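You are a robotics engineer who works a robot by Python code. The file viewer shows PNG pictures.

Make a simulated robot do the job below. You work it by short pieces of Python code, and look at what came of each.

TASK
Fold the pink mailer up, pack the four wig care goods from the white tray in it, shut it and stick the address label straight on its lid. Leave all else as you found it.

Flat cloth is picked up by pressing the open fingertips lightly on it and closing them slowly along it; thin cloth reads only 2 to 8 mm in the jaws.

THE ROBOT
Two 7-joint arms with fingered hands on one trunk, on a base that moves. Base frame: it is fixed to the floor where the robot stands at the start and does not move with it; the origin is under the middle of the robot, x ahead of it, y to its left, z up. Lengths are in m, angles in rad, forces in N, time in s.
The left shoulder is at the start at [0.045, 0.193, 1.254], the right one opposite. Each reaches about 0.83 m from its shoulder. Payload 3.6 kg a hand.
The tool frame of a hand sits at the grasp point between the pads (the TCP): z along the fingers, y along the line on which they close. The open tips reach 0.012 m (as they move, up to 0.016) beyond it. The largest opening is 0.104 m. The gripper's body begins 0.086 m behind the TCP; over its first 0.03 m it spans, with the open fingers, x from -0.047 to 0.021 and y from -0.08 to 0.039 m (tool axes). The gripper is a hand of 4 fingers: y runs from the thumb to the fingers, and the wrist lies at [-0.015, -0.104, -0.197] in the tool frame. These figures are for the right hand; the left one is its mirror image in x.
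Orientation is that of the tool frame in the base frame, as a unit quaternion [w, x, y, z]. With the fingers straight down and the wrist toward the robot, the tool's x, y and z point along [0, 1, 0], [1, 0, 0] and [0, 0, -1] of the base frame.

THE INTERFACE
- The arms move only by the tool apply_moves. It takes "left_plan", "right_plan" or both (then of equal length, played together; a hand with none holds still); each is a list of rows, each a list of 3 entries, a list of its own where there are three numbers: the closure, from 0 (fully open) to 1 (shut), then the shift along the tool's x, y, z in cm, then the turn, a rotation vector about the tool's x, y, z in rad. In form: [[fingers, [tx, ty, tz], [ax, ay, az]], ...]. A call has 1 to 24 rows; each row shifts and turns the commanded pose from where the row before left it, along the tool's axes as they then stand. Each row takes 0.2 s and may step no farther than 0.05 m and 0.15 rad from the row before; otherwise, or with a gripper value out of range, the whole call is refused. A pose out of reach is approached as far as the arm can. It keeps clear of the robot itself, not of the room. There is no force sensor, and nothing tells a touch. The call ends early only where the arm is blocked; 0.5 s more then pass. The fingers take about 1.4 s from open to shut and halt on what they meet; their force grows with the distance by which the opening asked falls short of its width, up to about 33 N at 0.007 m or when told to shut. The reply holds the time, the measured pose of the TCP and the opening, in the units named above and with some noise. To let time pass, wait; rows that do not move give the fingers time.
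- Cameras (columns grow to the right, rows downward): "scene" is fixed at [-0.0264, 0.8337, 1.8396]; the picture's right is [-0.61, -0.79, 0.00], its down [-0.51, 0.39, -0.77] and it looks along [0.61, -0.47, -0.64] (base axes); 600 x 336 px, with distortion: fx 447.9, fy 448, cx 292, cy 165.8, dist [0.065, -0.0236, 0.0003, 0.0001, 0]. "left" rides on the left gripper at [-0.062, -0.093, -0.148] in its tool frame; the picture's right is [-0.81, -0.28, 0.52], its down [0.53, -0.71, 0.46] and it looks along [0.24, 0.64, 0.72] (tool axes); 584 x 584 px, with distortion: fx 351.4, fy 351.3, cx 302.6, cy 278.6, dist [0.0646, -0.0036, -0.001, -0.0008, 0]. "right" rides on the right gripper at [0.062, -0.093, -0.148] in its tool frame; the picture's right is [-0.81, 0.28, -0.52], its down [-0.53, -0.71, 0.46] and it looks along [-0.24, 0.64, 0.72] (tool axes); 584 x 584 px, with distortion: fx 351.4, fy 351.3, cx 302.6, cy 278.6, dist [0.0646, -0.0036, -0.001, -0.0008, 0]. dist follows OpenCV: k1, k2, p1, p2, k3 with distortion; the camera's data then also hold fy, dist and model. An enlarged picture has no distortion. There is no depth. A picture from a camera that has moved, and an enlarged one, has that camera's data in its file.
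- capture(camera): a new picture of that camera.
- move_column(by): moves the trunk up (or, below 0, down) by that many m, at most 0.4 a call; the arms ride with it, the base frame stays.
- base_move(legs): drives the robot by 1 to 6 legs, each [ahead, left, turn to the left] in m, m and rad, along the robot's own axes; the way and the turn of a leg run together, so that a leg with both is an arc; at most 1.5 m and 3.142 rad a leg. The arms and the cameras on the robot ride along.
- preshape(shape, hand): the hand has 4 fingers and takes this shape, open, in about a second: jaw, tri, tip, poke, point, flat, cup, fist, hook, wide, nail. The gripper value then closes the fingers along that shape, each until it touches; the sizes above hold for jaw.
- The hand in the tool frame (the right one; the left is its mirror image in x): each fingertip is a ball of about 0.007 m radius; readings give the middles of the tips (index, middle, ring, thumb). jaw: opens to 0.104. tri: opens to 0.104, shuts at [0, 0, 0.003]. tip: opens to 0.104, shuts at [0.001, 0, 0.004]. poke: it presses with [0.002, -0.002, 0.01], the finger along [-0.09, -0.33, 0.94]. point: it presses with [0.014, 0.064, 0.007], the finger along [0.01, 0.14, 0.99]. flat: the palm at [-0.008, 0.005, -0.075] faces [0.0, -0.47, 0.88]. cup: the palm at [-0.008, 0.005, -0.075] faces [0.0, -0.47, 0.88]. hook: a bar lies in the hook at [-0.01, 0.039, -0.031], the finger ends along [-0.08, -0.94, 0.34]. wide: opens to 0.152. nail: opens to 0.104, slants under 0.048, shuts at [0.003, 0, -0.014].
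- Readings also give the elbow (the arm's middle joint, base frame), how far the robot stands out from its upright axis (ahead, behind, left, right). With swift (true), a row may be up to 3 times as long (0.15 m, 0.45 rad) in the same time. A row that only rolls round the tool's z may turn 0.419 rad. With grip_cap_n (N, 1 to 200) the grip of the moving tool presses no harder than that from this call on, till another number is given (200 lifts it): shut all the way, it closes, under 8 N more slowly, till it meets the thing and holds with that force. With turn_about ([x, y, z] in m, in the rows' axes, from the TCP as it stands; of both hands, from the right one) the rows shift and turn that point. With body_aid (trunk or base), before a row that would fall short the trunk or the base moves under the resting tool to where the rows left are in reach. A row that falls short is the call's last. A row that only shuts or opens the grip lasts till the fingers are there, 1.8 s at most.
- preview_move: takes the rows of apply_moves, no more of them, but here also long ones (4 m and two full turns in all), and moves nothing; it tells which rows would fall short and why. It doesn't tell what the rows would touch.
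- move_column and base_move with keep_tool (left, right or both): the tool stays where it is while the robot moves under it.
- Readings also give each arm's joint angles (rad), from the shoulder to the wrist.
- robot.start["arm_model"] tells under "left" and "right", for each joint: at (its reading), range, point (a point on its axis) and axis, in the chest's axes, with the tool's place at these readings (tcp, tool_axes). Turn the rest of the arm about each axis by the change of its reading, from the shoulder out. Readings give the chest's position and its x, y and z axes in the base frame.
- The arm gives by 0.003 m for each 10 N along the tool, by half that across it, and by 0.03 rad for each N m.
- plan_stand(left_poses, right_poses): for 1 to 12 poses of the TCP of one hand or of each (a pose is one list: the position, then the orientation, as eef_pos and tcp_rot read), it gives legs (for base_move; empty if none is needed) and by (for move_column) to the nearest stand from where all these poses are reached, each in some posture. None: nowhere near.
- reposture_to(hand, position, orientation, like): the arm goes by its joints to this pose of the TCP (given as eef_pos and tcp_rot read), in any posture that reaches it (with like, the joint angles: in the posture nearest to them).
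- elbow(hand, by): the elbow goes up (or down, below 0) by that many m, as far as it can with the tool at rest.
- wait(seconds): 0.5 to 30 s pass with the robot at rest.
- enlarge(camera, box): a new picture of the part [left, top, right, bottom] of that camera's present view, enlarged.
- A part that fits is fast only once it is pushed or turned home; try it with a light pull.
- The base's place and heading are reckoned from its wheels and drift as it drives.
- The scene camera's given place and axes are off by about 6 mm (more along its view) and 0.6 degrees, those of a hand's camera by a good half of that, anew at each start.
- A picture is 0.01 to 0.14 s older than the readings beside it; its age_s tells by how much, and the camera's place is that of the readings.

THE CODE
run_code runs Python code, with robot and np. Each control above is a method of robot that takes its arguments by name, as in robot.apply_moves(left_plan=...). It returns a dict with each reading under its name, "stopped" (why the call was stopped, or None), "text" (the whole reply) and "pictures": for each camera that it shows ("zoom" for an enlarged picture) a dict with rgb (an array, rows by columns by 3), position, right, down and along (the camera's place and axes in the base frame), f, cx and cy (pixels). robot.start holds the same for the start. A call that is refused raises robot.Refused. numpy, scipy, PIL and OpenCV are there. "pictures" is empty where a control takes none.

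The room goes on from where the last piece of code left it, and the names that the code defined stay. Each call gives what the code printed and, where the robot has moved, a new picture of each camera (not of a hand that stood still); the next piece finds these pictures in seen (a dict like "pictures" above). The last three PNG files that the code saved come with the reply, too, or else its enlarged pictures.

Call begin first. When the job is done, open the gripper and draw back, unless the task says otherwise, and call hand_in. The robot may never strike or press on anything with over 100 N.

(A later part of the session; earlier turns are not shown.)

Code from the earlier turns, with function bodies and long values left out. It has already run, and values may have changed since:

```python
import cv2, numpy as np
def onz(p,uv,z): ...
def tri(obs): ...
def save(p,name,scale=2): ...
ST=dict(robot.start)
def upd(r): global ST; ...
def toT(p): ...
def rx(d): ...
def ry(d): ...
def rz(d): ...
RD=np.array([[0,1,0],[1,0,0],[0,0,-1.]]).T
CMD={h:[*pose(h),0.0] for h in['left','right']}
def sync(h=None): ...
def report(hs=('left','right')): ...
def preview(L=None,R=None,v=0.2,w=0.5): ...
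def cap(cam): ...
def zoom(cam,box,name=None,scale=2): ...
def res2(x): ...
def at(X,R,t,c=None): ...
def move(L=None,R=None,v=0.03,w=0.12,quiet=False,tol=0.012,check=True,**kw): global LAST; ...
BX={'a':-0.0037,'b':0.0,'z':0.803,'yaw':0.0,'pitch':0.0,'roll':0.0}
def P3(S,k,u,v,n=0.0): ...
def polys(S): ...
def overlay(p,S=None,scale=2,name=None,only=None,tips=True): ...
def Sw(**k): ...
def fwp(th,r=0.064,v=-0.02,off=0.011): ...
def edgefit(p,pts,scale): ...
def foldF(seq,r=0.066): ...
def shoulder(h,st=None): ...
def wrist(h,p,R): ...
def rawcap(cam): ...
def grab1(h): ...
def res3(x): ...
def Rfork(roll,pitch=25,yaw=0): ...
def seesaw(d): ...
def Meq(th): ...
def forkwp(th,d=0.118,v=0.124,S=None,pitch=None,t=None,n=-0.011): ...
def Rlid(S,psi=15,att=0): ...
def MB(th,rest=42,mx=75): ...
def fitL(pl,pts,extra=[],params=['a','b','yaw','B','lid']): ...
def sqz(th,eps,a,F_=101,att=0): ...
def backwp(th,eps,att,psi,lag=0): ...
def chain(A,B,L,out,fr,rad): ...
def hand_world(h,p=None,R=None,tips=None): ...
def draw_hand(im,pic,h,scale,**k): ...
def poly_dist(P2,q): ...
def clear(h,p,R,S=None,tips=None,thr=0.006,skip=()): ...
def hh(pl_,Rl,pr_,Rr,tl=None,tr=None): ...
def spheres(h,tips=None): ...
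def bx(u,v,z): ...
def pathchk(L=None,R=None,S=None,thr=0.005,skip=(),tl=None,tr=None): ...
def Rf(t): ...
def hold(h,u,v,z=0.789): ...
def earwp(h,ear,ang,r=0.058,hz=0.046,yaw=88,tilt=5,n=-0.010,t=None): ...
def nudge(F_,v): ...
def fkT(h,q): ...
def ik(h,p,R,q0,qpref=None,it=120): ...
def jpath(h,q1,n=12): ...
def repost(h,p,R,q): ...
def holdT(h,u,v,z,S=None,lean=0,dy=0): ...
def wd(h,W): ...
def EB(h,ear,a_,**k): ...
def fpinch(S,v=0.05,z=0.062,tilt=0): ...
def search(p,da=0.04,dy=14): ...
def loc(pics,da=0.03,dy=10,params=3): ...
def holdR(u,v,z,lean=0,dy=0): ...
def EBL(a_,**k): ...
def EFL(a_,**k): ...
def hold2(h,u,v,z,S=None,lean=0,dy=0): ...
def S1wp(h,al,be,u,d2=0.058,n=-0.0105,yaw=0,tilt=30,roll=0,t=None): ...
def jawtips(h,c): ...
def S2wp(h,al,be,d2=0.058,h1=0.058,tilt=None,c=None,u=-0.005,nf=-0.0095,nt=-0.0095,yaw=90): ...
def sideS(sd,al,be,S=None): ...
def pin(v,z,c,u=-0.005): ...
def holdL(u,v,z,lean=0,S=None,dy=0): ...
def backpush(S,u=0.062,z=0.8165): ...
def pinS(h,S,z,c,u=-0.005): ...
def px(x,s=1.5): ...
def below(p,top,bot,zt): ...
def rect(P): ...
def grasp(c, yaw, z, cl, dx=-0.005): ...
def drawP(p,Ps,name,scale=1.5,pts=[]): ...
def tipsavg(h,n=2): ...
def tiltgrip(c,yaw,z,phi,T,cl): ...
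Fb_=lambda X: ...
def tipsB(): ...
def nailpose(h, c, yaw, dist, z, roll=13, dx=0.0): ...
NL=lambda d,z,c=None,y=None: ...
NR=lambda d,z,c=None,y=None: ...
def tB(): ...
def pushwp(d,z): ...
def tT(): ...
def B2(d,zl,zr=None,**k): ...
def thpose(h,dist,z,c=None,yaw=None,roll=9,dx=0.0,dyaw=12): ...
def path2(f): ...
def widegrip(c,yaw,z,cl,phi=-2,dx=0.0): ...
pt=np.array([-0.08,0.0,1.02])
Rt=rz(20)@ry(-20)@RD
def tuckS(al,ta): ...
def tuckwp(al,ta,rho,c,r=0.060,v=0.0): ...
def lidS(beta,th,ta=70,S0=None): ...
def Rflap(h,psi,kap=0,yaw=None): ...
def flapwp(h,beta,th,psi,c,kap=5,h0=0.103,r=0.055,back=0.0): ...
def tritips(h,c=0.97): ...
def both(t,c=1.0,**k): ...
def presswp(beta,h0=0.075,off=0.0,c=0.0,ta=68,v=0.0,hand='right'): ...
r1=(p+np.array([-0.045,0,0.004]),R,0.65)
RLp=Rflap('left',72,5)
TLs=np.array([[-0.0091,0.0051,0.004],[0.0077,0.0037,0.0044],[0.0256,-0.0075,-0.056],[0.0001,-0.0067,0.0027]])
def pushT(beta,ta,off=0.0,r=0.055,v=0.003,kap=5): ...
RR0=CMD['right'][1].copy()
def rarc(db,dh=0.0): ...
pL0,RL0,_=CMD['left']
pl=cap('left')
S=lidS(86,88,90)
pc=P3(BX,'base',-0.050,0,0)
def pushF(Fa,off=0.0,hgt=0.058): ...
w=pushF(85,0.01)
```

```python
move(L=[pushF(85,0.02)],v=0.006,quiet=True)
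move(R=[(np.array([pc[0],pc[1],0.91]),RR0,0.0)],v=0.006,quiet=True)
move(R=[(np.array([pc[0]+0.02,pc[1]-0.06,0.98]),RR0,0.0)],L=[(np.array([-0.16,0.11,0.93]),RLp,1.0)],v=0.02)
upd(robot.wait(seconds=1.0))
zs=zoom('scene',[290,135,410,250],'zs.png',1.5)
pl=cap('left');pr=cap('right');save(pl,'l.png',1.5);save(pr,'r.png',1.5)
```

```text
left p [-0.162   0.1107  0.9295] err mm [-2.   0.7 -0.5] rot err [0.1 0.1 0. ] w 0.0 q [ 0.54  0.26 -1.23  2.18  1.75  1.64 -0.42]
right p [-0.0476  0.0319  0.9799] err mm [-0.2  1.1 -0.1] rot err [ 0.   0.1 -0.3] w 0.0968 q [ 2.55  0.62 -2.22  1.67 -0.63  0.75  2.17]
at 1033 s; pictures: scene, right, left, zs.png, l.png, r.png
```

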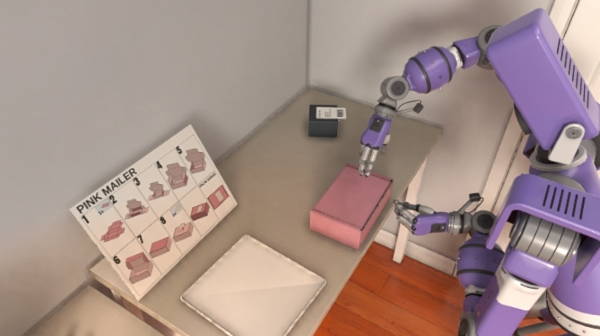

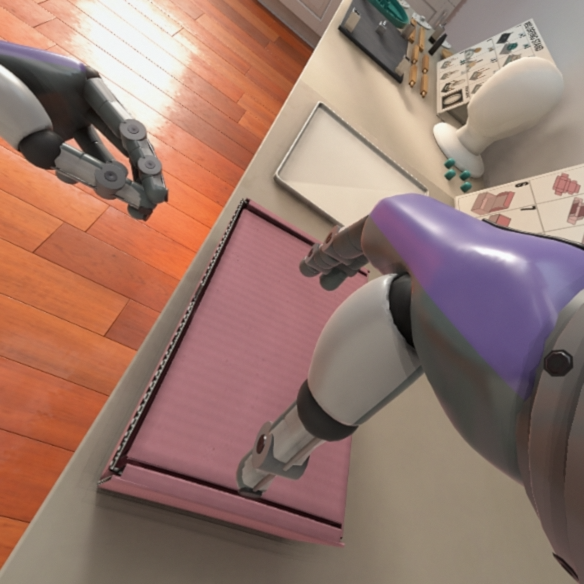

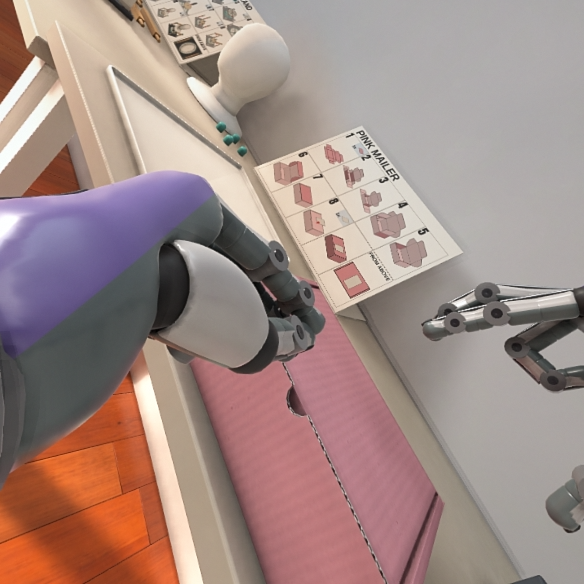

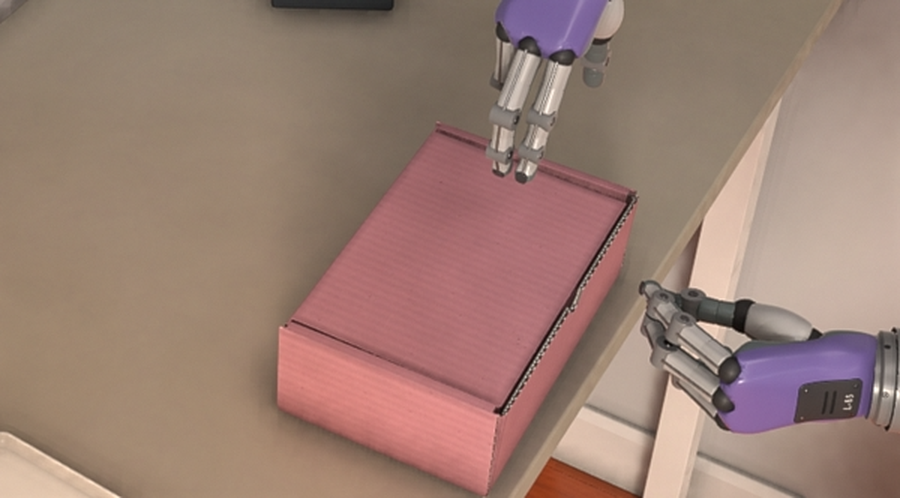

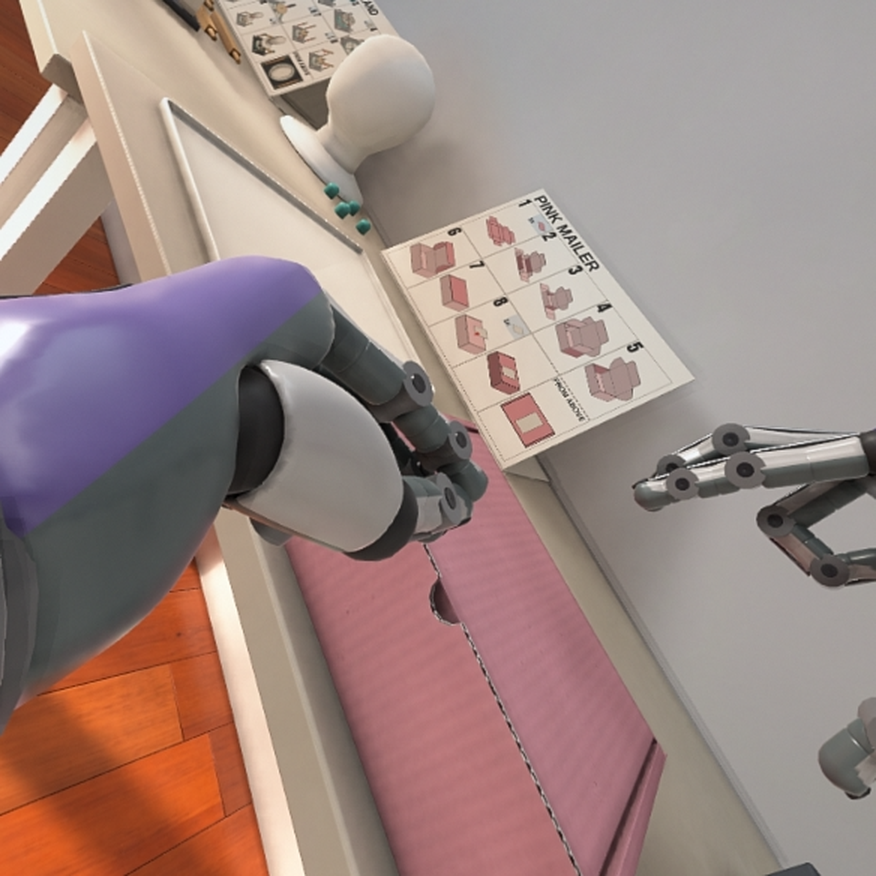

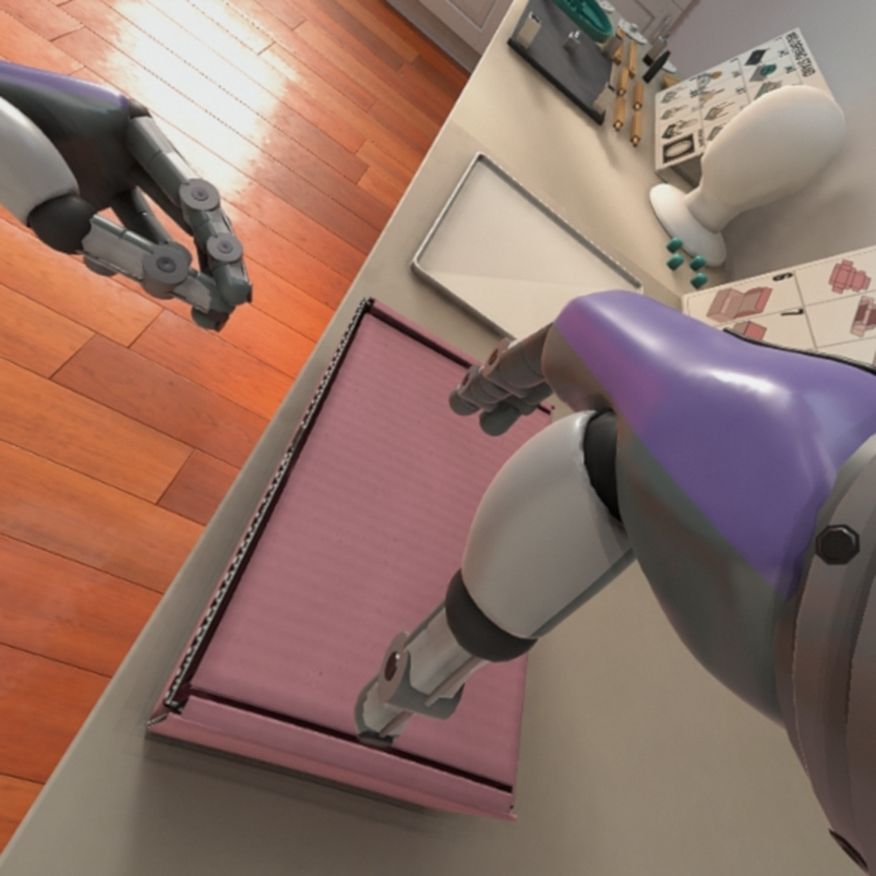

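```python
zb=zoom('left',[290,200,400,310],'zb.png',1.5)
m1=(np.array([0.0,-0.10,1.0]),rz(45)@ry(-15)@RD,0.0);m2=(np.array([0.05,-0.30,0.99]),rz(5)@ry(-20)@RD,0.0)
wd('right',[m1,m2]);print(preview(R=[m1,m2])[:200])
move(R=[m1],v=0.03);print(toT(ST['right_elbow']))
pr=cap('right');save(pr,'r.png',1.5)
```

```text
right wrist/dist ['[-0.1  -0.22  1.16] 0.405', '[-0.11 -0.33  1.14] 0.437']
every row is in reach
right fingertips at the last pose, as now bent (base frame): [[0.9, -0.231, 1.007], [0.908, -0.245, 1.007], [0.841, -0.296, 1.041], [0.804, -0.286, 0.968]]
right p [ 0.0003 -0.1     1.0001] err mm [ 0.3 -0.   0.1] rot err [ 0.1 -0.2 -0.1] w 0.0968 q [ 2.6   1.1  -2.24  1.86 -1.17  0.43  2.86]
[-0.3349 -0.3683  1.2259]
at 1038 s; pictures: scene, right, zb.png, r.png
```

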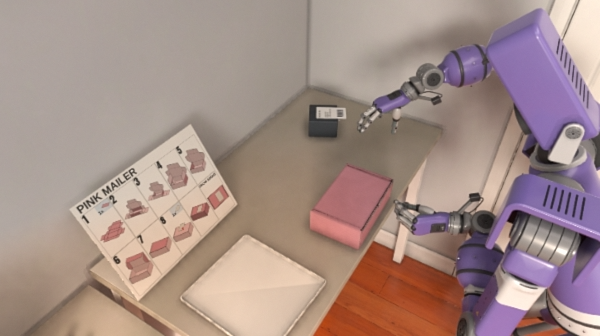

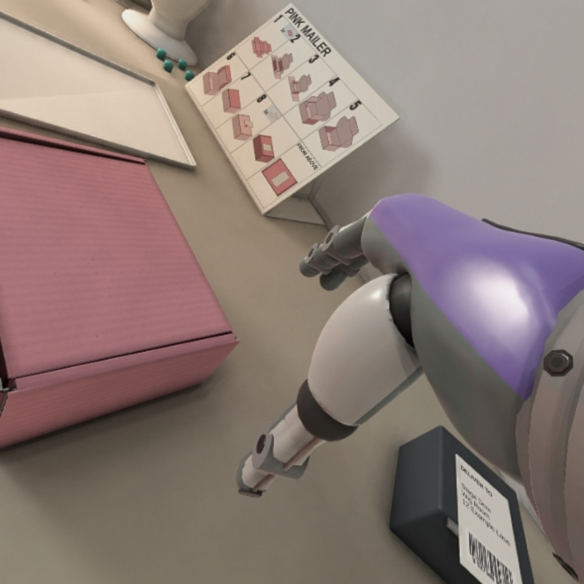

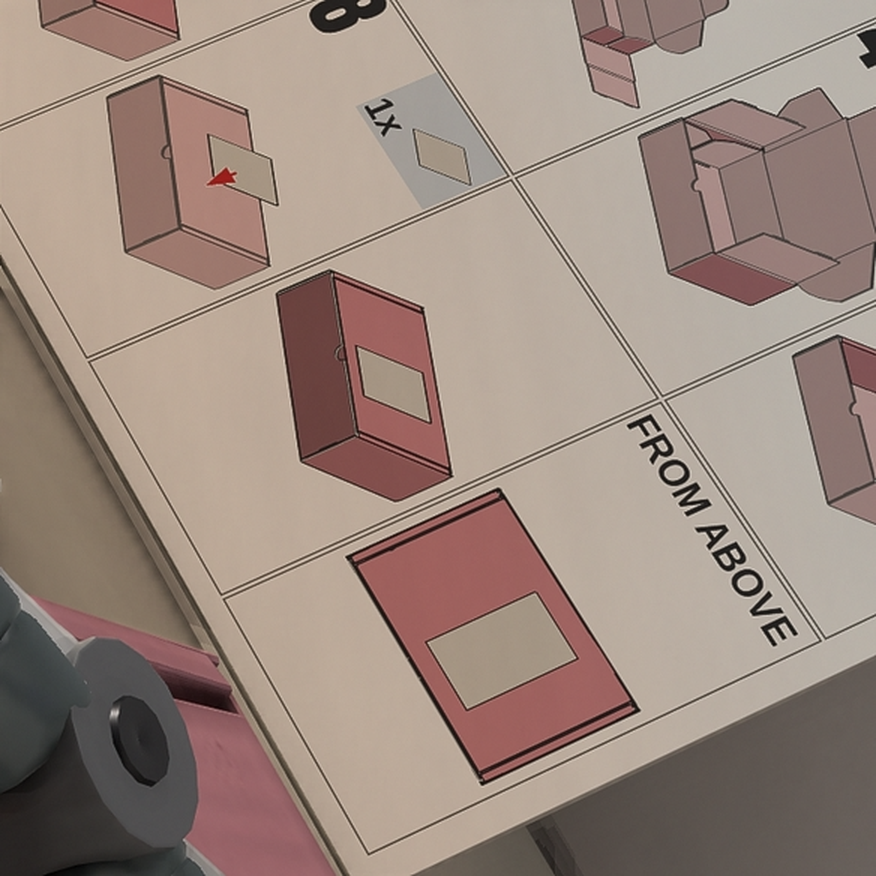

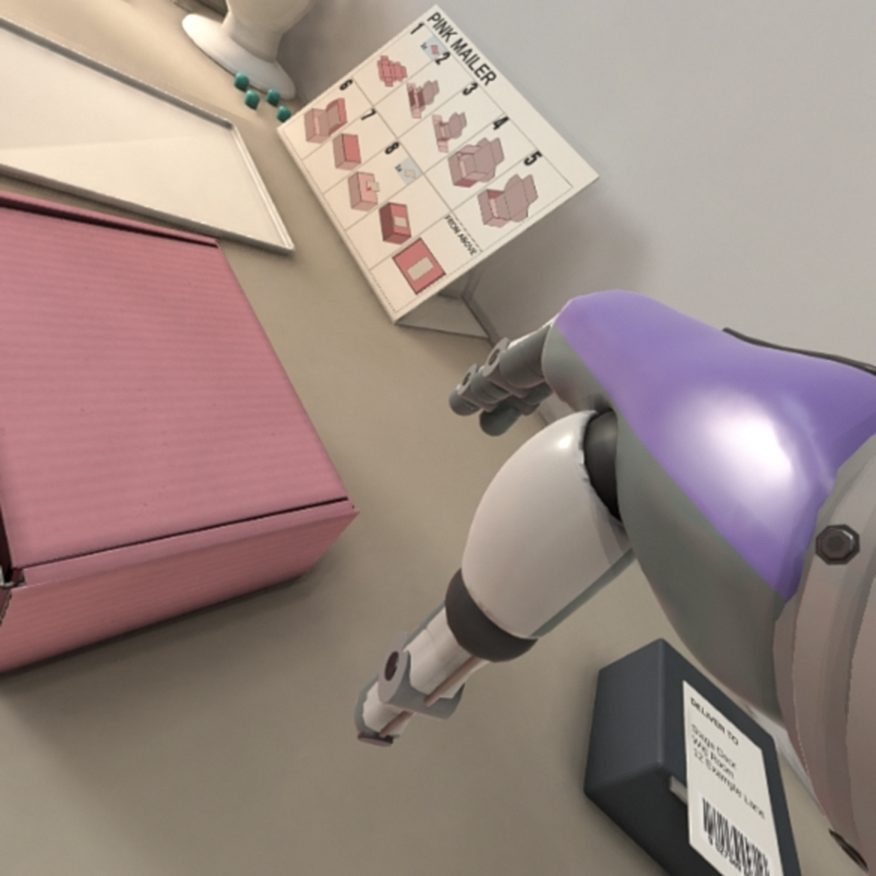

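```python
Hm=cv2.getPerspectiveTransform(np.float32([(347,557),(500,488),(640,711),(482,785)]),np.float32([(-0.080,0.1255),(0.080,0.1255),(0.080,-0.1255),(-0.080,-0.1255)]))
Lb=cv2.perspectiveTransform(np.float32([[(426,643),(537,591),(578,658),(467,711)]]),Hm)[0];print(Lb,Lb.mean(0))
lab1=zoom('right',[380,400,564,584],'lab1.png',1.5)
m2=(np.array([0.07,-0.32,0.98]),rz(0)@ry(-10)@RD,0.0)
wd('right',[m2]);print(preview(R=[m2])[:200])
move(R=[m2],v=0.03);print(toT(ST['right_elbow']))
pr=cap('right');save(pr,'r.png',1.5)
```

```text
[[-0.0574  0.0172]
 [ 0.0577  0.0182]
 [ 0.0571 -0.0563]
 [-0.0571 -0.0576]] [ 0.0001 -0.0196]
right wrist/dist ['[-0.07 -0.34  1.16] 0.479']
every row is in reach
right fingertips at the last pose, as now bent (base frame): [[0.93, -0.246, 0.988], [0.937, -0.26, 0.987], [0.872, -0.303, 1.035], [0.825, -0.295, 0.968]]
right p [ 0.0696 -0.3183  0.9794] err mm [-0.4  1.7 -0.6] rot err [ 0.   0.3 -0.2] w 0.0968 q [ 1.21  0.62  0.1   1.5  -2.52  1.47  3.02]
[-0.2973 -0.2808  0.9902]
at 1045 s; pictures: scene, right, lab1.png, r.png
```

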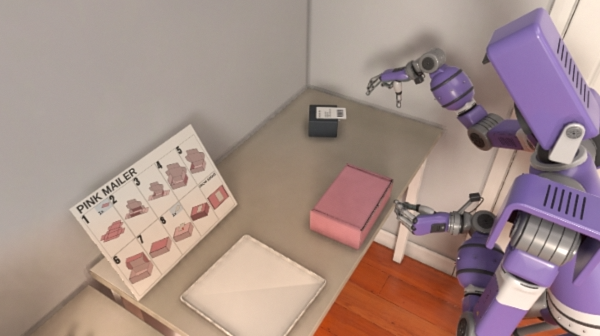

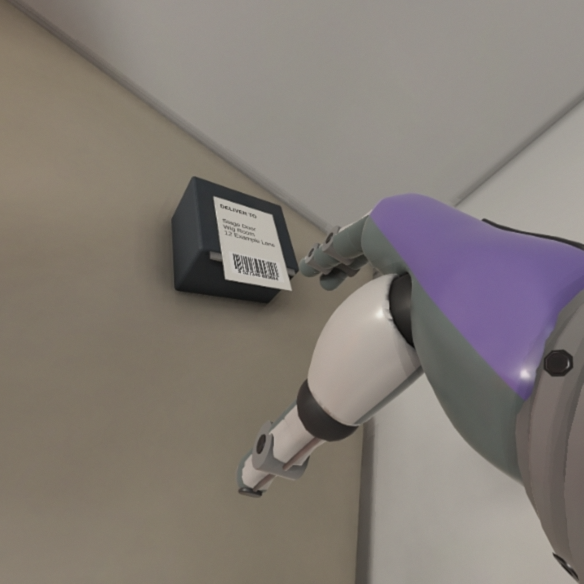

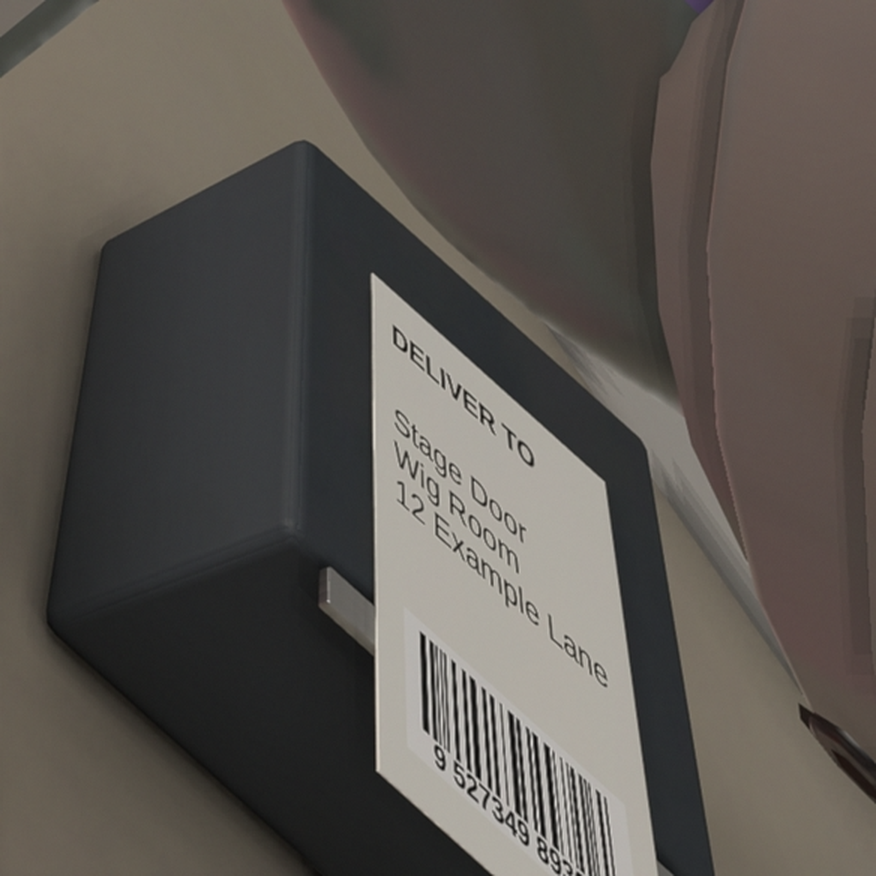

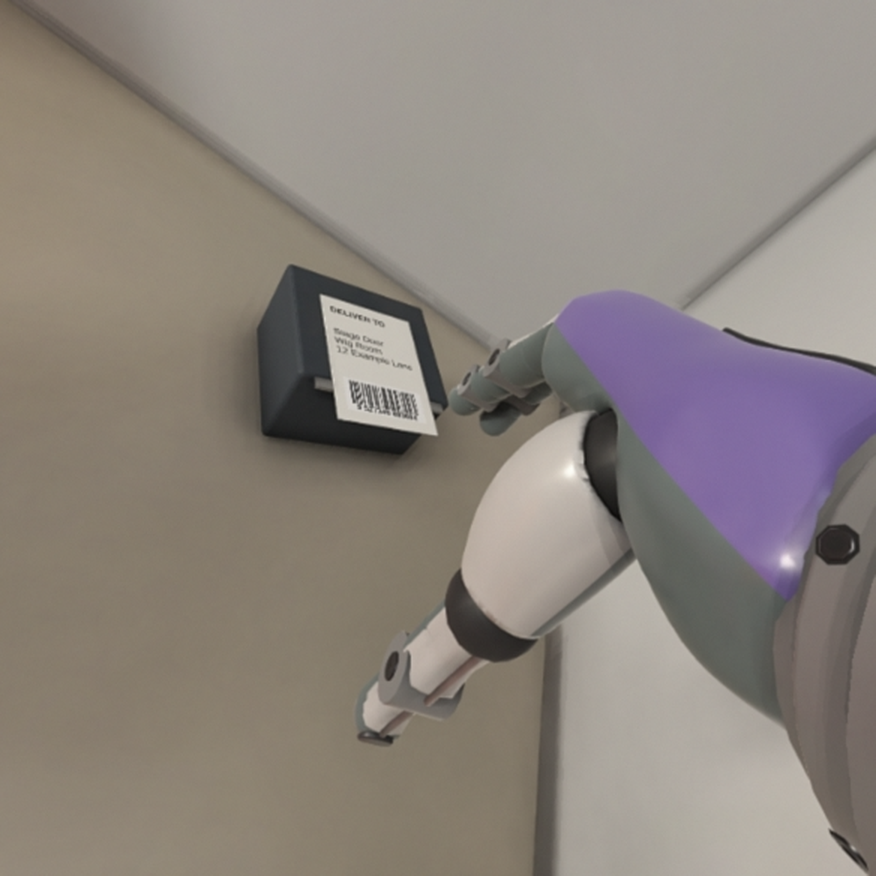

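```python
lab2=zoom('right',[160,165,310,315],'lab2.png',1.5)
labS=zoom('scene',[300,95,356,145],'labS.png',1.5)
```

```text
at 1047 s; pictures: lab2.png, labS.png
```

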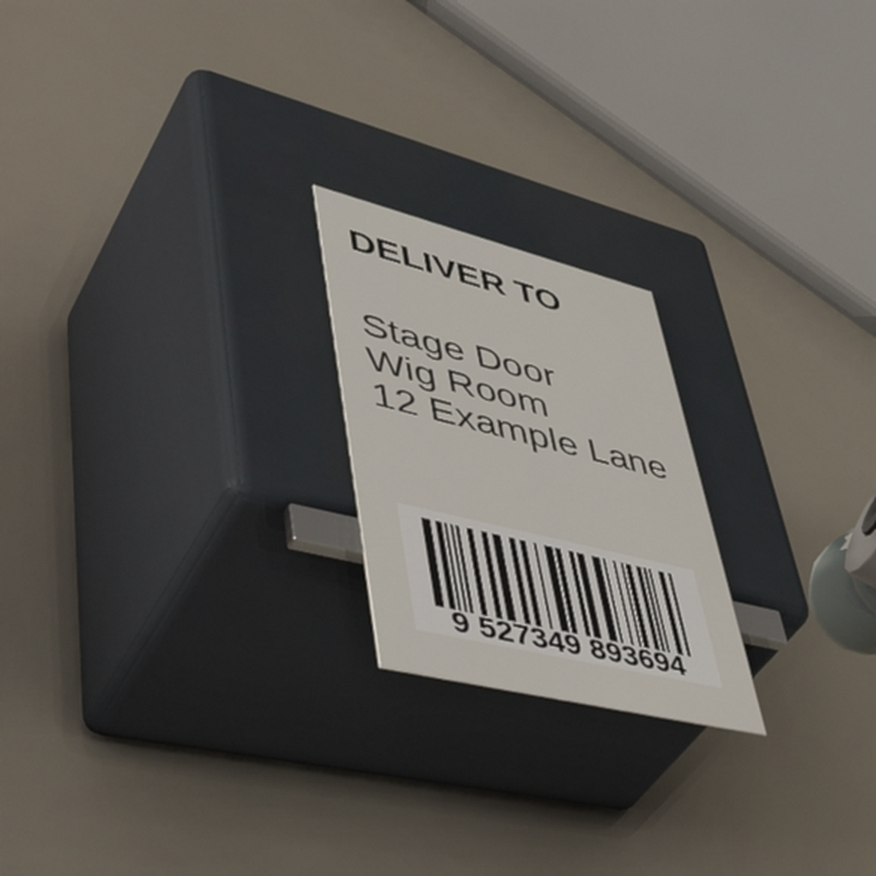

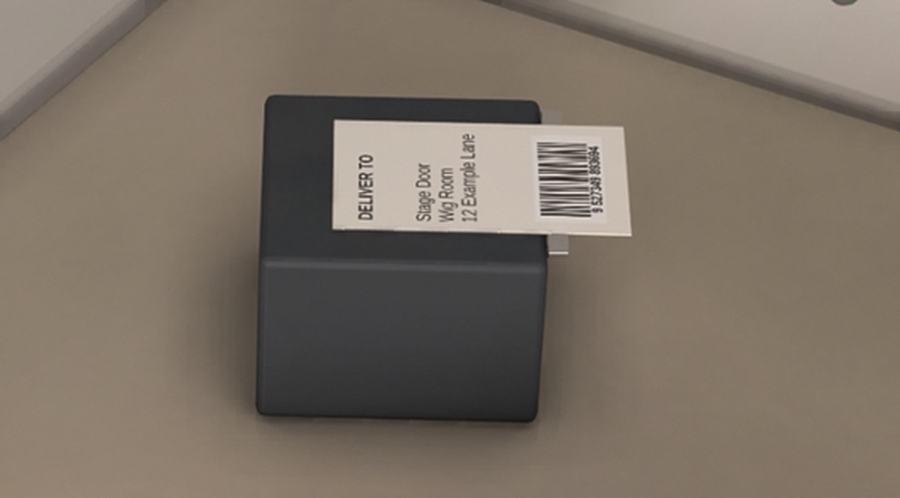

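```python
pts={'TL':[(371,273),(313,184),(332,229)],'TR':[(605,482),(652,291),(334,121)],'BL':[(377,770),(379,667),(632,236)],'BR':[None,(766,736),(624,127)],
     'barL':[(328,598),(294,538),(568,253)],'barR':[None,(785,643),(561,111)]}
LB={}
for k,(a_,b_,c_) in pts.items():
    o=[(lab2,px(b_))]+([(lab1,px(a_))] if a_ else [])
    if a_: X,e=tri(o);print(k,'hand',X,e);LB[k]=X
    print(k,'with scene',tri(o+[(labS,px(c_))]))
zL=np.mean([LB[k][2] for k in('TL','TR','BL')]);print(zL)
Pl=np.array([onz(lab2,px(pts[k][1]),zL) for k in('BL','TL','TR','BR')]);rect(Pl)
print([onz(lab2,px(q),0.80) for q in [(88,734),(626,808),(68,318)]])
print([onz(lab2,px(q),zL-0.002) for q in [(200,72),(703,240),(808,615),(235,490)]])
```

```text
TL hand [ 0.2878 -0.2248  0.8762] [0.0008, 0.0008]
TL with scene (array([ 0.2816, -0.2241,  0.8785]), [0.0026, 0.0004, 0.003])
TR hand [ 0.3226 -0.2913  0.8774] [0.0006, 0.0006]
TR with scene (array([ 0.3167, -0.2897,  0.8791]), [0.0025, 0.0007, 0.0032])
BL hand [ 0.1878 -0.2789  0.8759] [0.0007, 0.0007]
BL with scene (array([ 0.1819, -0.2772,  0.8792]), [0.0027, 0.0004, 0.0031])
BR with scene (array([ 0.2167, -0.3424,  0.8796]), [0.0027, 0.0027])
barL hand [ 0.2046 -0.2569  0.8746] [0.0005, 0.0005]
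barL with scene (array([ 0.1979, -0.2555,  0.8783]), [0.0026, 0.0007, 0.0029])
barR with scene (array([ 0.2433, -0.3411,  0.8787]), [0.0024, 0.0024])
0.8764919314275194
c [ 0.2565 -0.2849  0.8765] e1 0.1141 @28.2 e2 0.0759 @-61.5
[[0.1882, -0.2785], [0.2886, -0.2245], [0.325, -0.2913], [0.2242, -0.3452]]
[array([ 0.2097, -0.2452,  0.8   ]), array([ 0.2663, -0.3479,  0.8   ]), array([ 0.3047, -0.1933,  0.8   ])]
[array([ 0.3013, -0.1953,  0.8745]), array([ 0.3575, -0.2969,  0.8745]), array([ 0.2635, -0.347 ,  0.8745]), array([ 0.2076, -0.2447,  0.8745])]
at 1047 s; pictures: none, as the robot has not moved
```

```python
yL=28.4;axL=np.array([np.cos(np.radians(yL)),np.sin(np.radians(yL)),0]);eL=(Pl[0]+Pl[3])/2
def Rlab(yaw,de,up=False):
    return rz(yaw)@ry(de)@(rx(180) if up else np.eye(3))@ry(-90)@RD
def labwp(de,c,up=False,depth=0.013,back=0.0,dz=0.0):
    return at(eL+axL*(depth-back)+np.array([0,0,dz-0.0003]),Rlab(yL,de,up),(0,-0.001,0.0035),c)
import copy
ST0=ST;STs=dict(ST)
def ik_at(h,p,R,q0,da=0,dz=0,db=0):
    return ik(h,np.array(p)-np.array([da,db,dz]),R,q0)
for up_,de in((False,27),(True,0),(True,10)):
    w=labwp(de,1.0,up_);W_=wrist('right',w[0],w[1]);print('up',up_,de,np.round(w[0],3),'wrist',np.round(W_,3),clear('right',w[0],w[1],lidS(90,88,90),tritips('right',0.75),thr=0.04))
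    seen_=[]
    rng=np.random.default_rng(0)
    for i in range(14):
        q0=np.r_[1.0,0.6,-0.3,1.1,rng.uniform(-2.5,2.5),rng.uniform(-1.5,1.5),rng.uniform(-2.5,2.5)]
        q,e,el=ik_at('right',w[0],w[1],q0,0.125,-0.06)
        if e<1e-4 and not any(np.abs(q[4:]-s).max()<0.8 for s in seen_): seen_.append(q[4:]);print('   ',np.round(q,2),np.round(el+np.array([0.125,0,-0.06]),2))
# placement postures
for up_,de in((False,32),(False,16),(True,16)):
    w=at(P3(BX,'base',-0.045,-0.02,0.11),Rlab(2,de,up_),(0,0,0.0035),1.0);print('place',up_,de,np.round(wrist('right',w[0],w[1]),3))
    seen_=[]
    for i in range(14):
        q0=np.r_[0.8,0.5,-0.6,2.0,rng.uniform(-2.5,2.5),rng.uniform(-1.5,1.5),rng.uniform(-2.5,2.5)]
        q,e,el=ik('right',w[0],w[1],q0)
        if e<1e-4 and not any(np.abs(q[4:]-s).max()<0.8 for s in seen_): seen_.append(q[4:]);print('   ',np.round(q,2),np.round(el,2))
```

```text
up False 27 [ 0.215 -0.307  0.879] wrist [ 0.026 -0.426  0.875] ['table/wrist 25']
    [ 1.02  0.45  0.52  1.    1.8  -1.15 -1.54] [-0.2  -0.25  0.88]
    [ 1.05  0.41  0.6   1.   -1.44  1.19  1.61] [-0.19 -0.24  0.87]
    [ 1.11  1.03 -0.77  1.    0.24  0.8   0.95] [-0.24 -0.36  0.97]
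    [ 0.94  0.83 -0.21  1.    2.74 -0.82 -1.86] [-0.24 -0.33  0.92]
up True 0 [ 0.215 -0.307  0.875] wrist [ 0.034 -0.388  0.98 ] ['table/f1_3 23']
    [ 0.97  0.98 -0.25  1.36  1.52 -0.93  2.47] [-0.25 -0.35  0.95]
    [ 0.95  0.92 -0.17  1.36 -1.69  0.99 -0.68] [-0.25 -0.35  0.94]
up True 10 [ 0.214 -0.307  0.876] wrist [ 0.053 -0.378  1.013] ['table/f1_3 30']
    [ 1.09  0.93 -0.25  1.35 -1.81  1.17 -0.56] [-0.23 -0.35  0.96]
    [ 1.07  0.87 -0.15  1.35  1.25 -1.24  2.57] [-0.23 -0.33  0.94]
    [-0.76  1.99  0.8   1.35  2.41 -0.5   2.32] [-0.21 -0.38  1.13]
place False 32 [-0.287  0.048  0.93 ]
    [ 0.66  0.41 -0.98  2.15 -1.13 -1.07  1.28] [-0.42 -0.2   0.87]
    [ 0.11 -0.34 -0.33  2.15 -0.7  -0.18  0.25] [-0.57  0.01  0.88]
    [ 0.75  0.46 -1.08  2.14  2.03  1.17 -1.81] [-0.4  -0.21  0.88]
place False 16 [-0.283  0.048  0.867]
    [ 1.12  0.53 -1.59  1.95 -1.33 -1.52  1.74] [-0.32 -0.23  0.93]
    [ 0.74  0.46 -1.15  1.95  1.6   1.16 -1.45] [-0.4  -0.21  0.88]
    [ 0.25  0.01 -0.51  1.95 -2.2  -0.48  1.97] [-0.54 -0.09  0.85]
    [ 0.11 -0.36 -0.23  1.95 -0.3   0.33 -0.12] [-0.57  0.02  0.88]
    [ 0.19 -0.1  -0.42  1.95  0.66  0.39 -0.95] [-0.55 -0.06  0.86]
place True 16 [-0.226  0.08   1.068]
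    [ 1.45  0.42 -1.3   2.18  0.42 -1.82 -1.74] [-0.24 -0.2   1.  ]
    [ 1.42  0.41 -1.27  2.18 -2.74  1.83  1.37] [-0.24 -0.2   0.99]
    [ 0.56 -0.39 -0.46  2.18  2.6   1.73  0.09] [-0.44  0.03  0.88]
at 1047 s; pictures: none, as the robot has not moved
```

```python
l1=(np.array([-0.12,0.20,0.96]),Rflap('left',70,10),0.8);l2=(np.array([-0.04,0.33,1.0]),rz(-45)@ry(-20)@RD,0.5)
wd('left',[l1,l2]);print(preview(L=[l1,l2])[:250])
move(L=[l1,l2],v=0.03)
r1=(np.array([0.04,-0.20,1.03]),rz(10)@ry(-15)@RD,0.5)
wd('right',[r1]);move(R=[r1],v=0.03)
pt=np.array([0.03,-0.18,1.02]);Rt=Rlab(24,30)
for q0 in ([1.1,1.0,-0.8,2.0,0.2,-0.3,0.9],[0.7,0.5,0.0,2.0,-1.4,0.8,1.6],[1.2,0.6,-1.0,2.0,-0.5,-0.8,1.4]):
    q,e,el=ik('right',pt,Rt,q0);print(np.round(q,2),e,np.round(el,2))
```

```text
left wrist/dist ['[-0.34  0.16  0.98] 0.264', '[-0.15  0.46  1.15] 0.381']
left hand would fall short: row 2, 3, 5, 6 (row 2: joint 4 at its end (1 is at the shoulder); short by 0.004 m and 0.052 rad; another posture of the arm reaches the last pose; with body_aid the robot looks for a place from which the rows are in reach
chunk 0 of 22 left hand would fall short: row 8, 9, 19, 20, 21, 22 (row 8: joint 4 at its end (1 is at the shoulder); short by 0.008 m and 0.105 rad; another posture of the arm reaches the last pose; with body_aid the robot looks for a place from which the rows are in reach)
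left fingertips at the last pose, as now bent (base frame): [[0.543, 0.284, 0.998], [0.545, 0.304, 0.998], [0.529, 0.328, 1.059], [0.542, 0.293, 0.999]]
Traceback (most recent call last):
  File "code235", line 3, in <module>
    move(L=[l1,l2],v=0.03)
    ~~~~^^^^^^^^^^^^^^^^^^
  File "code18", line 15, in move
    print('chunk',s,'of',n,t);raise RuntimeError('preview short')
                              ^^^^^^^^^^^^^^^^^^^^^^^^^^^^^^^^^^^
RuntimeError: preview short
at 1049 s; pictures: scene
```

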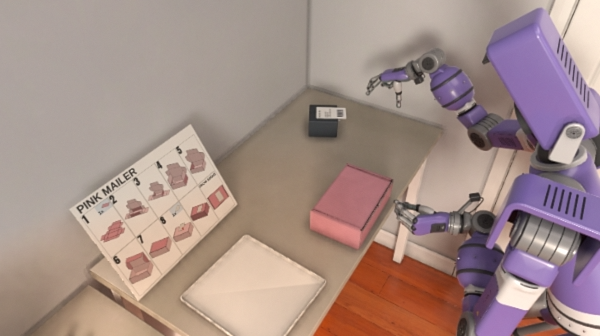

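```python
l1=(np.array([-0.06,0.13,0.96]),Rflap('left',70,8),0.8);l15=(np.array([0.0,0.26,0.98]),Rflap('left',55,20),0.8);l2=(np.array([0.0,0.34,1.0]),rz(-45)@ry(-20)@RD,0.5)
wd('left',[l1,l15,l2]);pathchk(L=[l1,l15,l2],S=lidS(90,88,90),thr=0.03)
move(L=[l1,l15,l2],v=0.03)
r1=(np.array([0.04,-0.20,1.03]),rz(10)@ry(-15)@RD,0.5)
wd('right',[r1]);move(R=[r1],v=0.03)
pt=np.array([0.03,-0.18,1.02]);Rt=Rlab(24,30)
for q0 in ([1.1,1.0,-0.8,2.0,0.2,-0.3,0.9],[0.7,0.5,0.0,2.0,-1.4,0.8,1.6],[1.2,0.6,-1.0,2.0,-0.5,-0.8,1.4]):
    q,e,el=ik('right',pt,Rt,q0);print(np.round(q,2),e,np.round(el,2))
```

```text
left wrist/dist ['[-0.28  0.09  0.97] 0.340', '[-0.22  0.28  1.03] 0.298', '[-0.11  0.47  1.15] 0.421']
clear: {} hands cam-cam 355
chunk 0 of 25 left hand would fall short: row 9, 10, 11, 12 (row 9: joint 5 at its end (1 is at the shoulder); short by 0.008 m and 0.017 rad; another posture of the arm reaches the last pose; with body_aid the robot looks for a place from which the rows are in reach)
left fingertips at the last pose, as now bent (base frame): [[0.579, 0.303, 0.998], [0.58, 0.323, 0.996], [0.561, 0.351, 1.055], [0.578, 0.312, 0.998]]
Traceback (most recent call last):
  File "code236", line 3, in <module>
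    move(L=[l1,l15,l2],v=0.03)
    ~~~~^^^^^^^^^^^^^^^^^^^^^^
  File "code18", line 15, in move
    print('chunk',s,'of',n,t);raise RuntimeError('preview short')
                              ^^^^^^^^^^^^^^^^^^^^^^^^^^^^^^^^^^^
RuntimeError: preview short
at 1051 s; pictures: scene
```

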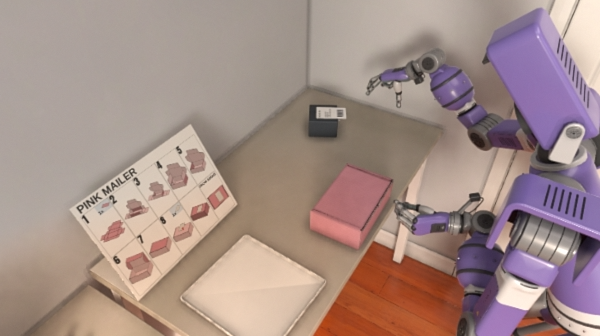

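```python
l1=(np.array([-0.06,0.14,1.0]),Rflap('left',70,8),0.8)
move(L=[l1],v=0.03)
q,e,el=ik('left',l2[0],l2[1],[1.1,1.1,-0.5,2.0,1.7,-0.9,0.0]);print(np.round(q,2),e,el)
jpath('left',q,9)
```

```text
left p [-0.0636  0.1398  0.9988] err mm [-3.6 -0.2 -1.2] rot err [ 0.1  0.1 -0.1] w 0.0216 q [ 0.77  0.22 -0.96  2.25  2.12  1.59 -0.7 ]
[ 1.21  1.11 -0.49  1.79  1.63 -0.97 -0.4 ] 1.923984248394682e-16 [-0.3673  0.5591  1.0632]
0.0 tcp [-0.062  0.141  0.999] elbow [-0.39  0.33  0.87] wrist [-0.28  0.1   1.01] [] cam-cam 358
0.12 tcp [-0.028  0.139  1.046] elbow [-0.37  0.37  0.88] wrist [-0.25  0.13  1.  ] ['tuck/f0_7 -5', 'tuck/f0_6 -1'] t_6-cam 357
0.25 tcp [-0.01   0.13   1.081] elbow [-0.36  0.4   0.9 ] wrist [-0.21  0.17  0.99] ['tuck/f2_3 -6', 'tuck/f2_4 -3'] t_8-cam 349
0.38 tcp [-0.     0.12   1.095] elbow [-0.35  0.43  0.92] wrist [-0.18  0.21  1.  ] ['tuck/f2_6 5', 'tuck/t_6 5'] t_8-cam 342
0.5 tcp [0.006 0.12  1.088] elbow [-0.35  0.46  0.94] wrist [-0.15  0.26  1.01] ['tuck/t_6 -6', 'tuck/t_5 -0'] t_8-cam 349
0.62 tcp [0.012 0.138 1.066] elbow [-0.34  0.49  0.97] wrist [-0.13  0.31  1.03] ['tuck/t_8 -4', 'tuck/t_7 0'] f0_7-cam 366
0.75 tcp [0.016 0.182 1.036] elbow [-0.35  0.52  1.  ] wrist [-0.11  0.36  1.07] ['lid/f1_7 16', 'tuck/f0_7 -8', 'tuck/f1_7 -7'] f0_7-cam 409
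0.88 tcp [0.015 0.251 1.011] elbow [-0.35  0.54  1.03] wrist [-0.1   0.42  1.1 ] ['dL/f1_7 12', 'dL/f1_6 13'] f0_5-cam 475
1.0 tcp [-0.    0.34  1.  ] elbow [-0.37  0.56  1.06] wrist [-0.11  0.47  1.15] [] f0_3-cam 554
at 1055 s; pictures: scene, left
```

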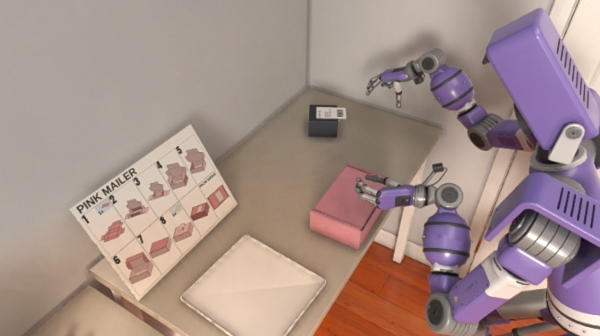

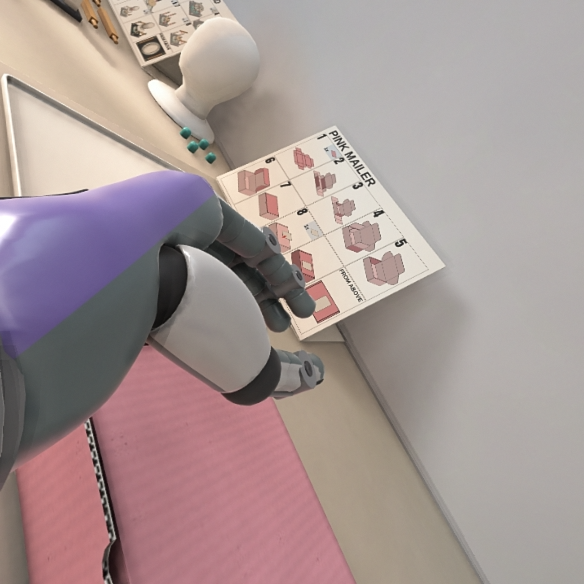

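```python
BX.update(lidS(91,88,88));BX['F']=88
repost('left',l2[0],l2[1],q)
r1=(np.array([0.04,-0.20,1.03]),rz(10)@ry(-15)@RD,0.5)
print(preview(R=[r1])[:200])
pt=np.array([0.03,-0.16,1.03]);Rt=Rlab(24,30)
for q0 in ([1.1,1.0,-0.8,2.0,0.2,-0.3,0.9],[0.7,0.5,0.0,2.0,-1.4,0.8,1.6],[1.2,0.6,-1.0,2.0,-0.5,-0.8,1.4]):
    q,e,el=ik('right',pt,Rt,q0);print(np.round(q,2),e,np.round(el,2));jpath('right',q,7)
```

```text
left p [-0.0013  0.341   0.9988] err mm [0. 0. 0.] rot err [0. 0. 0.] w 0.0218 q [ 1.2   1.1  -0.47  1.79  1.62 -0.98 -0.4 ]
elbow [-0.3671  0.556   1.0586]
every row is in reach
right fingertips at the last pose, as now bent (base frame): [[0.853, -0.136, 1.042], [0.862, -0.149, 1.042], [0.803, -0.205, 1.083], [0.76, -0.201, 1.013]]
[ 0.63  1.06 -0.2   1.98  0.17 -0.05  0.9 ] 2.7614461608134375e-16 [-0.44 -0.37  1.01]
0.0 tcp [ 0.069 -0.318  0.981] elbow [-0.3  -0.28  0.99] wrist [-0.07 -0.33  1.16] [] f0_3-cam 556
0.17 tcp [ 0.078 -0.248  1.004] elbow [-0.32 -0.3   0.98] wrist [-0.08 -0.33  1.14] [] f0_5-f0_5 529
0.33 tcp [ 0.065 -0.184  1.04 ] elbow [-0.35 -0.31  0.98] wrist [-0.1  -0.32  1.12] [] f0_3-f0_7 453
0.5 tcp [ 0.044 -0.144  1.08 ] elbow [-0.37 -0.33  0.98] wrist [-0.11 -0.3   1.1 ] [] f0_3-f0_7 418
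0.67 tcp [ 0.032 -0.137  1.105] elbow [-0.4  -0.34  0.99] wrist [-0.13 -0.29  1.08] [] f0_3-f0_7 423
0.83 tcp [ 0.033 -0.149  1.093] elbow [-0.42 -0.36  1.  ] wrist [-0.15 -0.28  1.06] [] f0_3-f0_7 440
1.0 tcp [ 0.03 -0.16  1.03] elbow [-0.44 -0.37  1.01] wrist [-0.17 -0.26  1.04] [] f0_3-f0_7 446
[ 0.68  0.36  0.31  1.98 -1.87  0.75  2.46] 2.4833050187702914e-16 [-0.41 -0.22  0.88]
0.0 tcp [ 0.069 -0.318  0.981] elbow [-0.3  -0.28  0.99] wrist [-0.07 -0.33  1.16] [] f0_3-cam 556
0.17 tcp [ 0.077 -0.278  0.977] elbow [-0.31 -0.27  0.97] wrist [-0.08 -0.32  1.13] [] f0_3-cam 539
0.33 tcp [ 0.079 -0.241  0.979] elbow [-0.32 -0.26  0.95] wrist [-0.09 -0.3   1.11] [] f0_3-cam 525
0.5 tcp [ 0.074 -0.21   0.986] elbow [-0.34 -0.25  0.93] wrist [-0.11 -0.29  1.09] [] f0_5-f0_5 499
0.67 tcp [ 0.063 -0.185  0.998] elbow [-0.36 -0.24  0.91] wrist [-0.12 -0.28  1.07] [] f0_5-f0_7 471
0.83 tcp [ 0.049 -0.168  1.013] elbow [-0.38 -0.23  0.9 ] wrist [-0.14 -0.27  1.05] [] f0_3-f0_7 453
1.0 tcp [ 0.03 -0.16  1.03] elbow [-0.41 -0.22  0.88] wrist [-0.17 -0.26  1.04] [] f0_3-f0_7 446
[ 0.64  1.08 -0.23  1.98 -0.43 -0.05  1.52] 4.608009503138007e-16 [-0.44 -0.37  1.02]
0.0 tcp [ 0.069 -0.318  0.981] elbow [-0.3  -0.28  0.99] wrist [-0.07 -0.33  1.16] [] f0_3-cam 556
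0.17 tcp [ 0.081 -0.266  0.999] elbow [-0.32 -0.3   0.98] wrist [-0.08 -0.33  1.14] [] f0_3-f0_3 551
0.33 tcp [ 0.075 -0.211  1.023] elbow [-0.35 -0.32  0.98] wrist [-0.1  -0.32  1.12] [] f0_3-f0_7 487
0.5 tcp [ 0.059 -0.168  1.049] elbow [-0.37 -0.33  0.99] wrist [-0.11 -0.3   1.1 ] [] f0_3-f0_7 440
0.67 tcp [ 0.043 -0.146  1.068] elbow [-0.4  -0.35  0.99] wrist [-0.13 -0.29  1.08] [] f0_3-f0_7 424
0.83 tcp [ 0.035 -0.146  1.066] elbow [-0.42 -0.36  1.  ] wrist [-0.15 -0.28  1.06] [] f0_3-f0_7 430
1.0 tcp [ 0.03 -0.16  1.03] elbow [-0.44 -0.37  1.02] wrist [-0.17 -0.26  1.04] [] f0_3-f0_7 446
at 1061 s; pictures: scene, left
```

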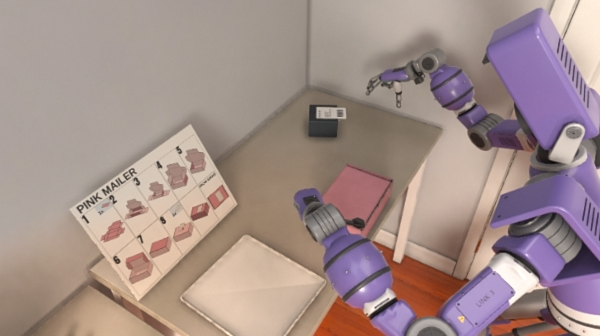

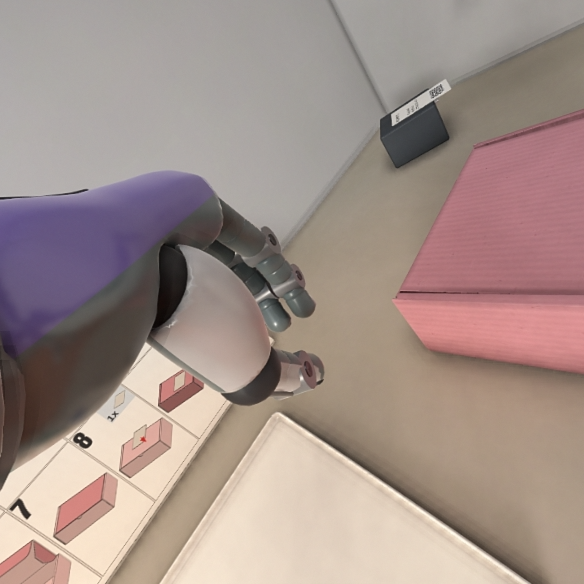

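```python
pt=np.array([0.04,-0.24,1.0]);Rt=Rlab(28,30)
q,e,el=ik('right',pt,Rt,[1.0,1.1,-0.7,1.8,-0.2,0.3,1.3]);print(np.round(q,2),e,np.round(el,2));jpath('right',q,5)
repost('right',pt,Rt,q)
r=upd(robot.base_move(legs=[[0.125,0,0]]));sync()
report(['left','right']);print(shoulder('right'),toT(ST['right_elbow']),ST['stopped'])
```

```text
[ 0.63  1.12 -0.2   1.65 -0.06  0.36  1.19] 1.1513606783986743e-16 [-0.44 -0.38  1.02]
0.0 tcp [ 0.069 -0.318  0.981] elbow [-0.3  -0.28  0.99] wrist [-0.07 -0.33  1.16] [] f0_3-cam 556
0.25 tcp [ 0.064 -0.245  0.98 ] elbow [-0.34 -0.31  0.98] wrist [-0.08 -0.34  1.12] [] f0_5-f0_7 520
0.5 tcp [ 0.043 -0.195  1.003] elbow [-0.38 -0.34  0.99] wrist [-0.1  -0.35  1.08] [] f0_5-f0_7 460
0.75 tcp [ 0.034 -0.196  1.025] elbow [-0.41 -0.36  1.  ] wrist [-0.12 -0.35  1.04] [] f0_3-f0_7 468
1.0 tcp [ 0.04 -0.24  1.  ] elbow [-0.44 -0.38  1.02] wrist [-0.15 -0.36  1.01] [] f0_3-f0_7 524
right p [ 0.0397 -0.2394  0.9996] err mm [0. 0. 0.] rot err [0. 0. 0.] w 0.0968 q [ 0.62  1.11 -0.19  1.65 -0.07  0.36  1.2 ]
elbow [-0.4375 -0.3754  1.0259]
left p [0.1229 0.3408 1.    ] err mm [0. 0. 0.] rot err [0. 0. 0.] w 0.0218 q [ 1.2   1.1  -0.47  1.79  1.62 -0.98 -0.4 ]
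right p [ 0.163  -0.2407  0.9997] err mm [0. 0. 0.] rot err [0. 0. 0.] w 0.0968 q [ 0.62  1.11 -0.19  1.65 -0.07  0.35  1.2 ]
[-0.3628 -0.0993  1.1615] [-0.3134 -0.3755  1.0238] None
at 1068 s; pictures: scene, right, left
```

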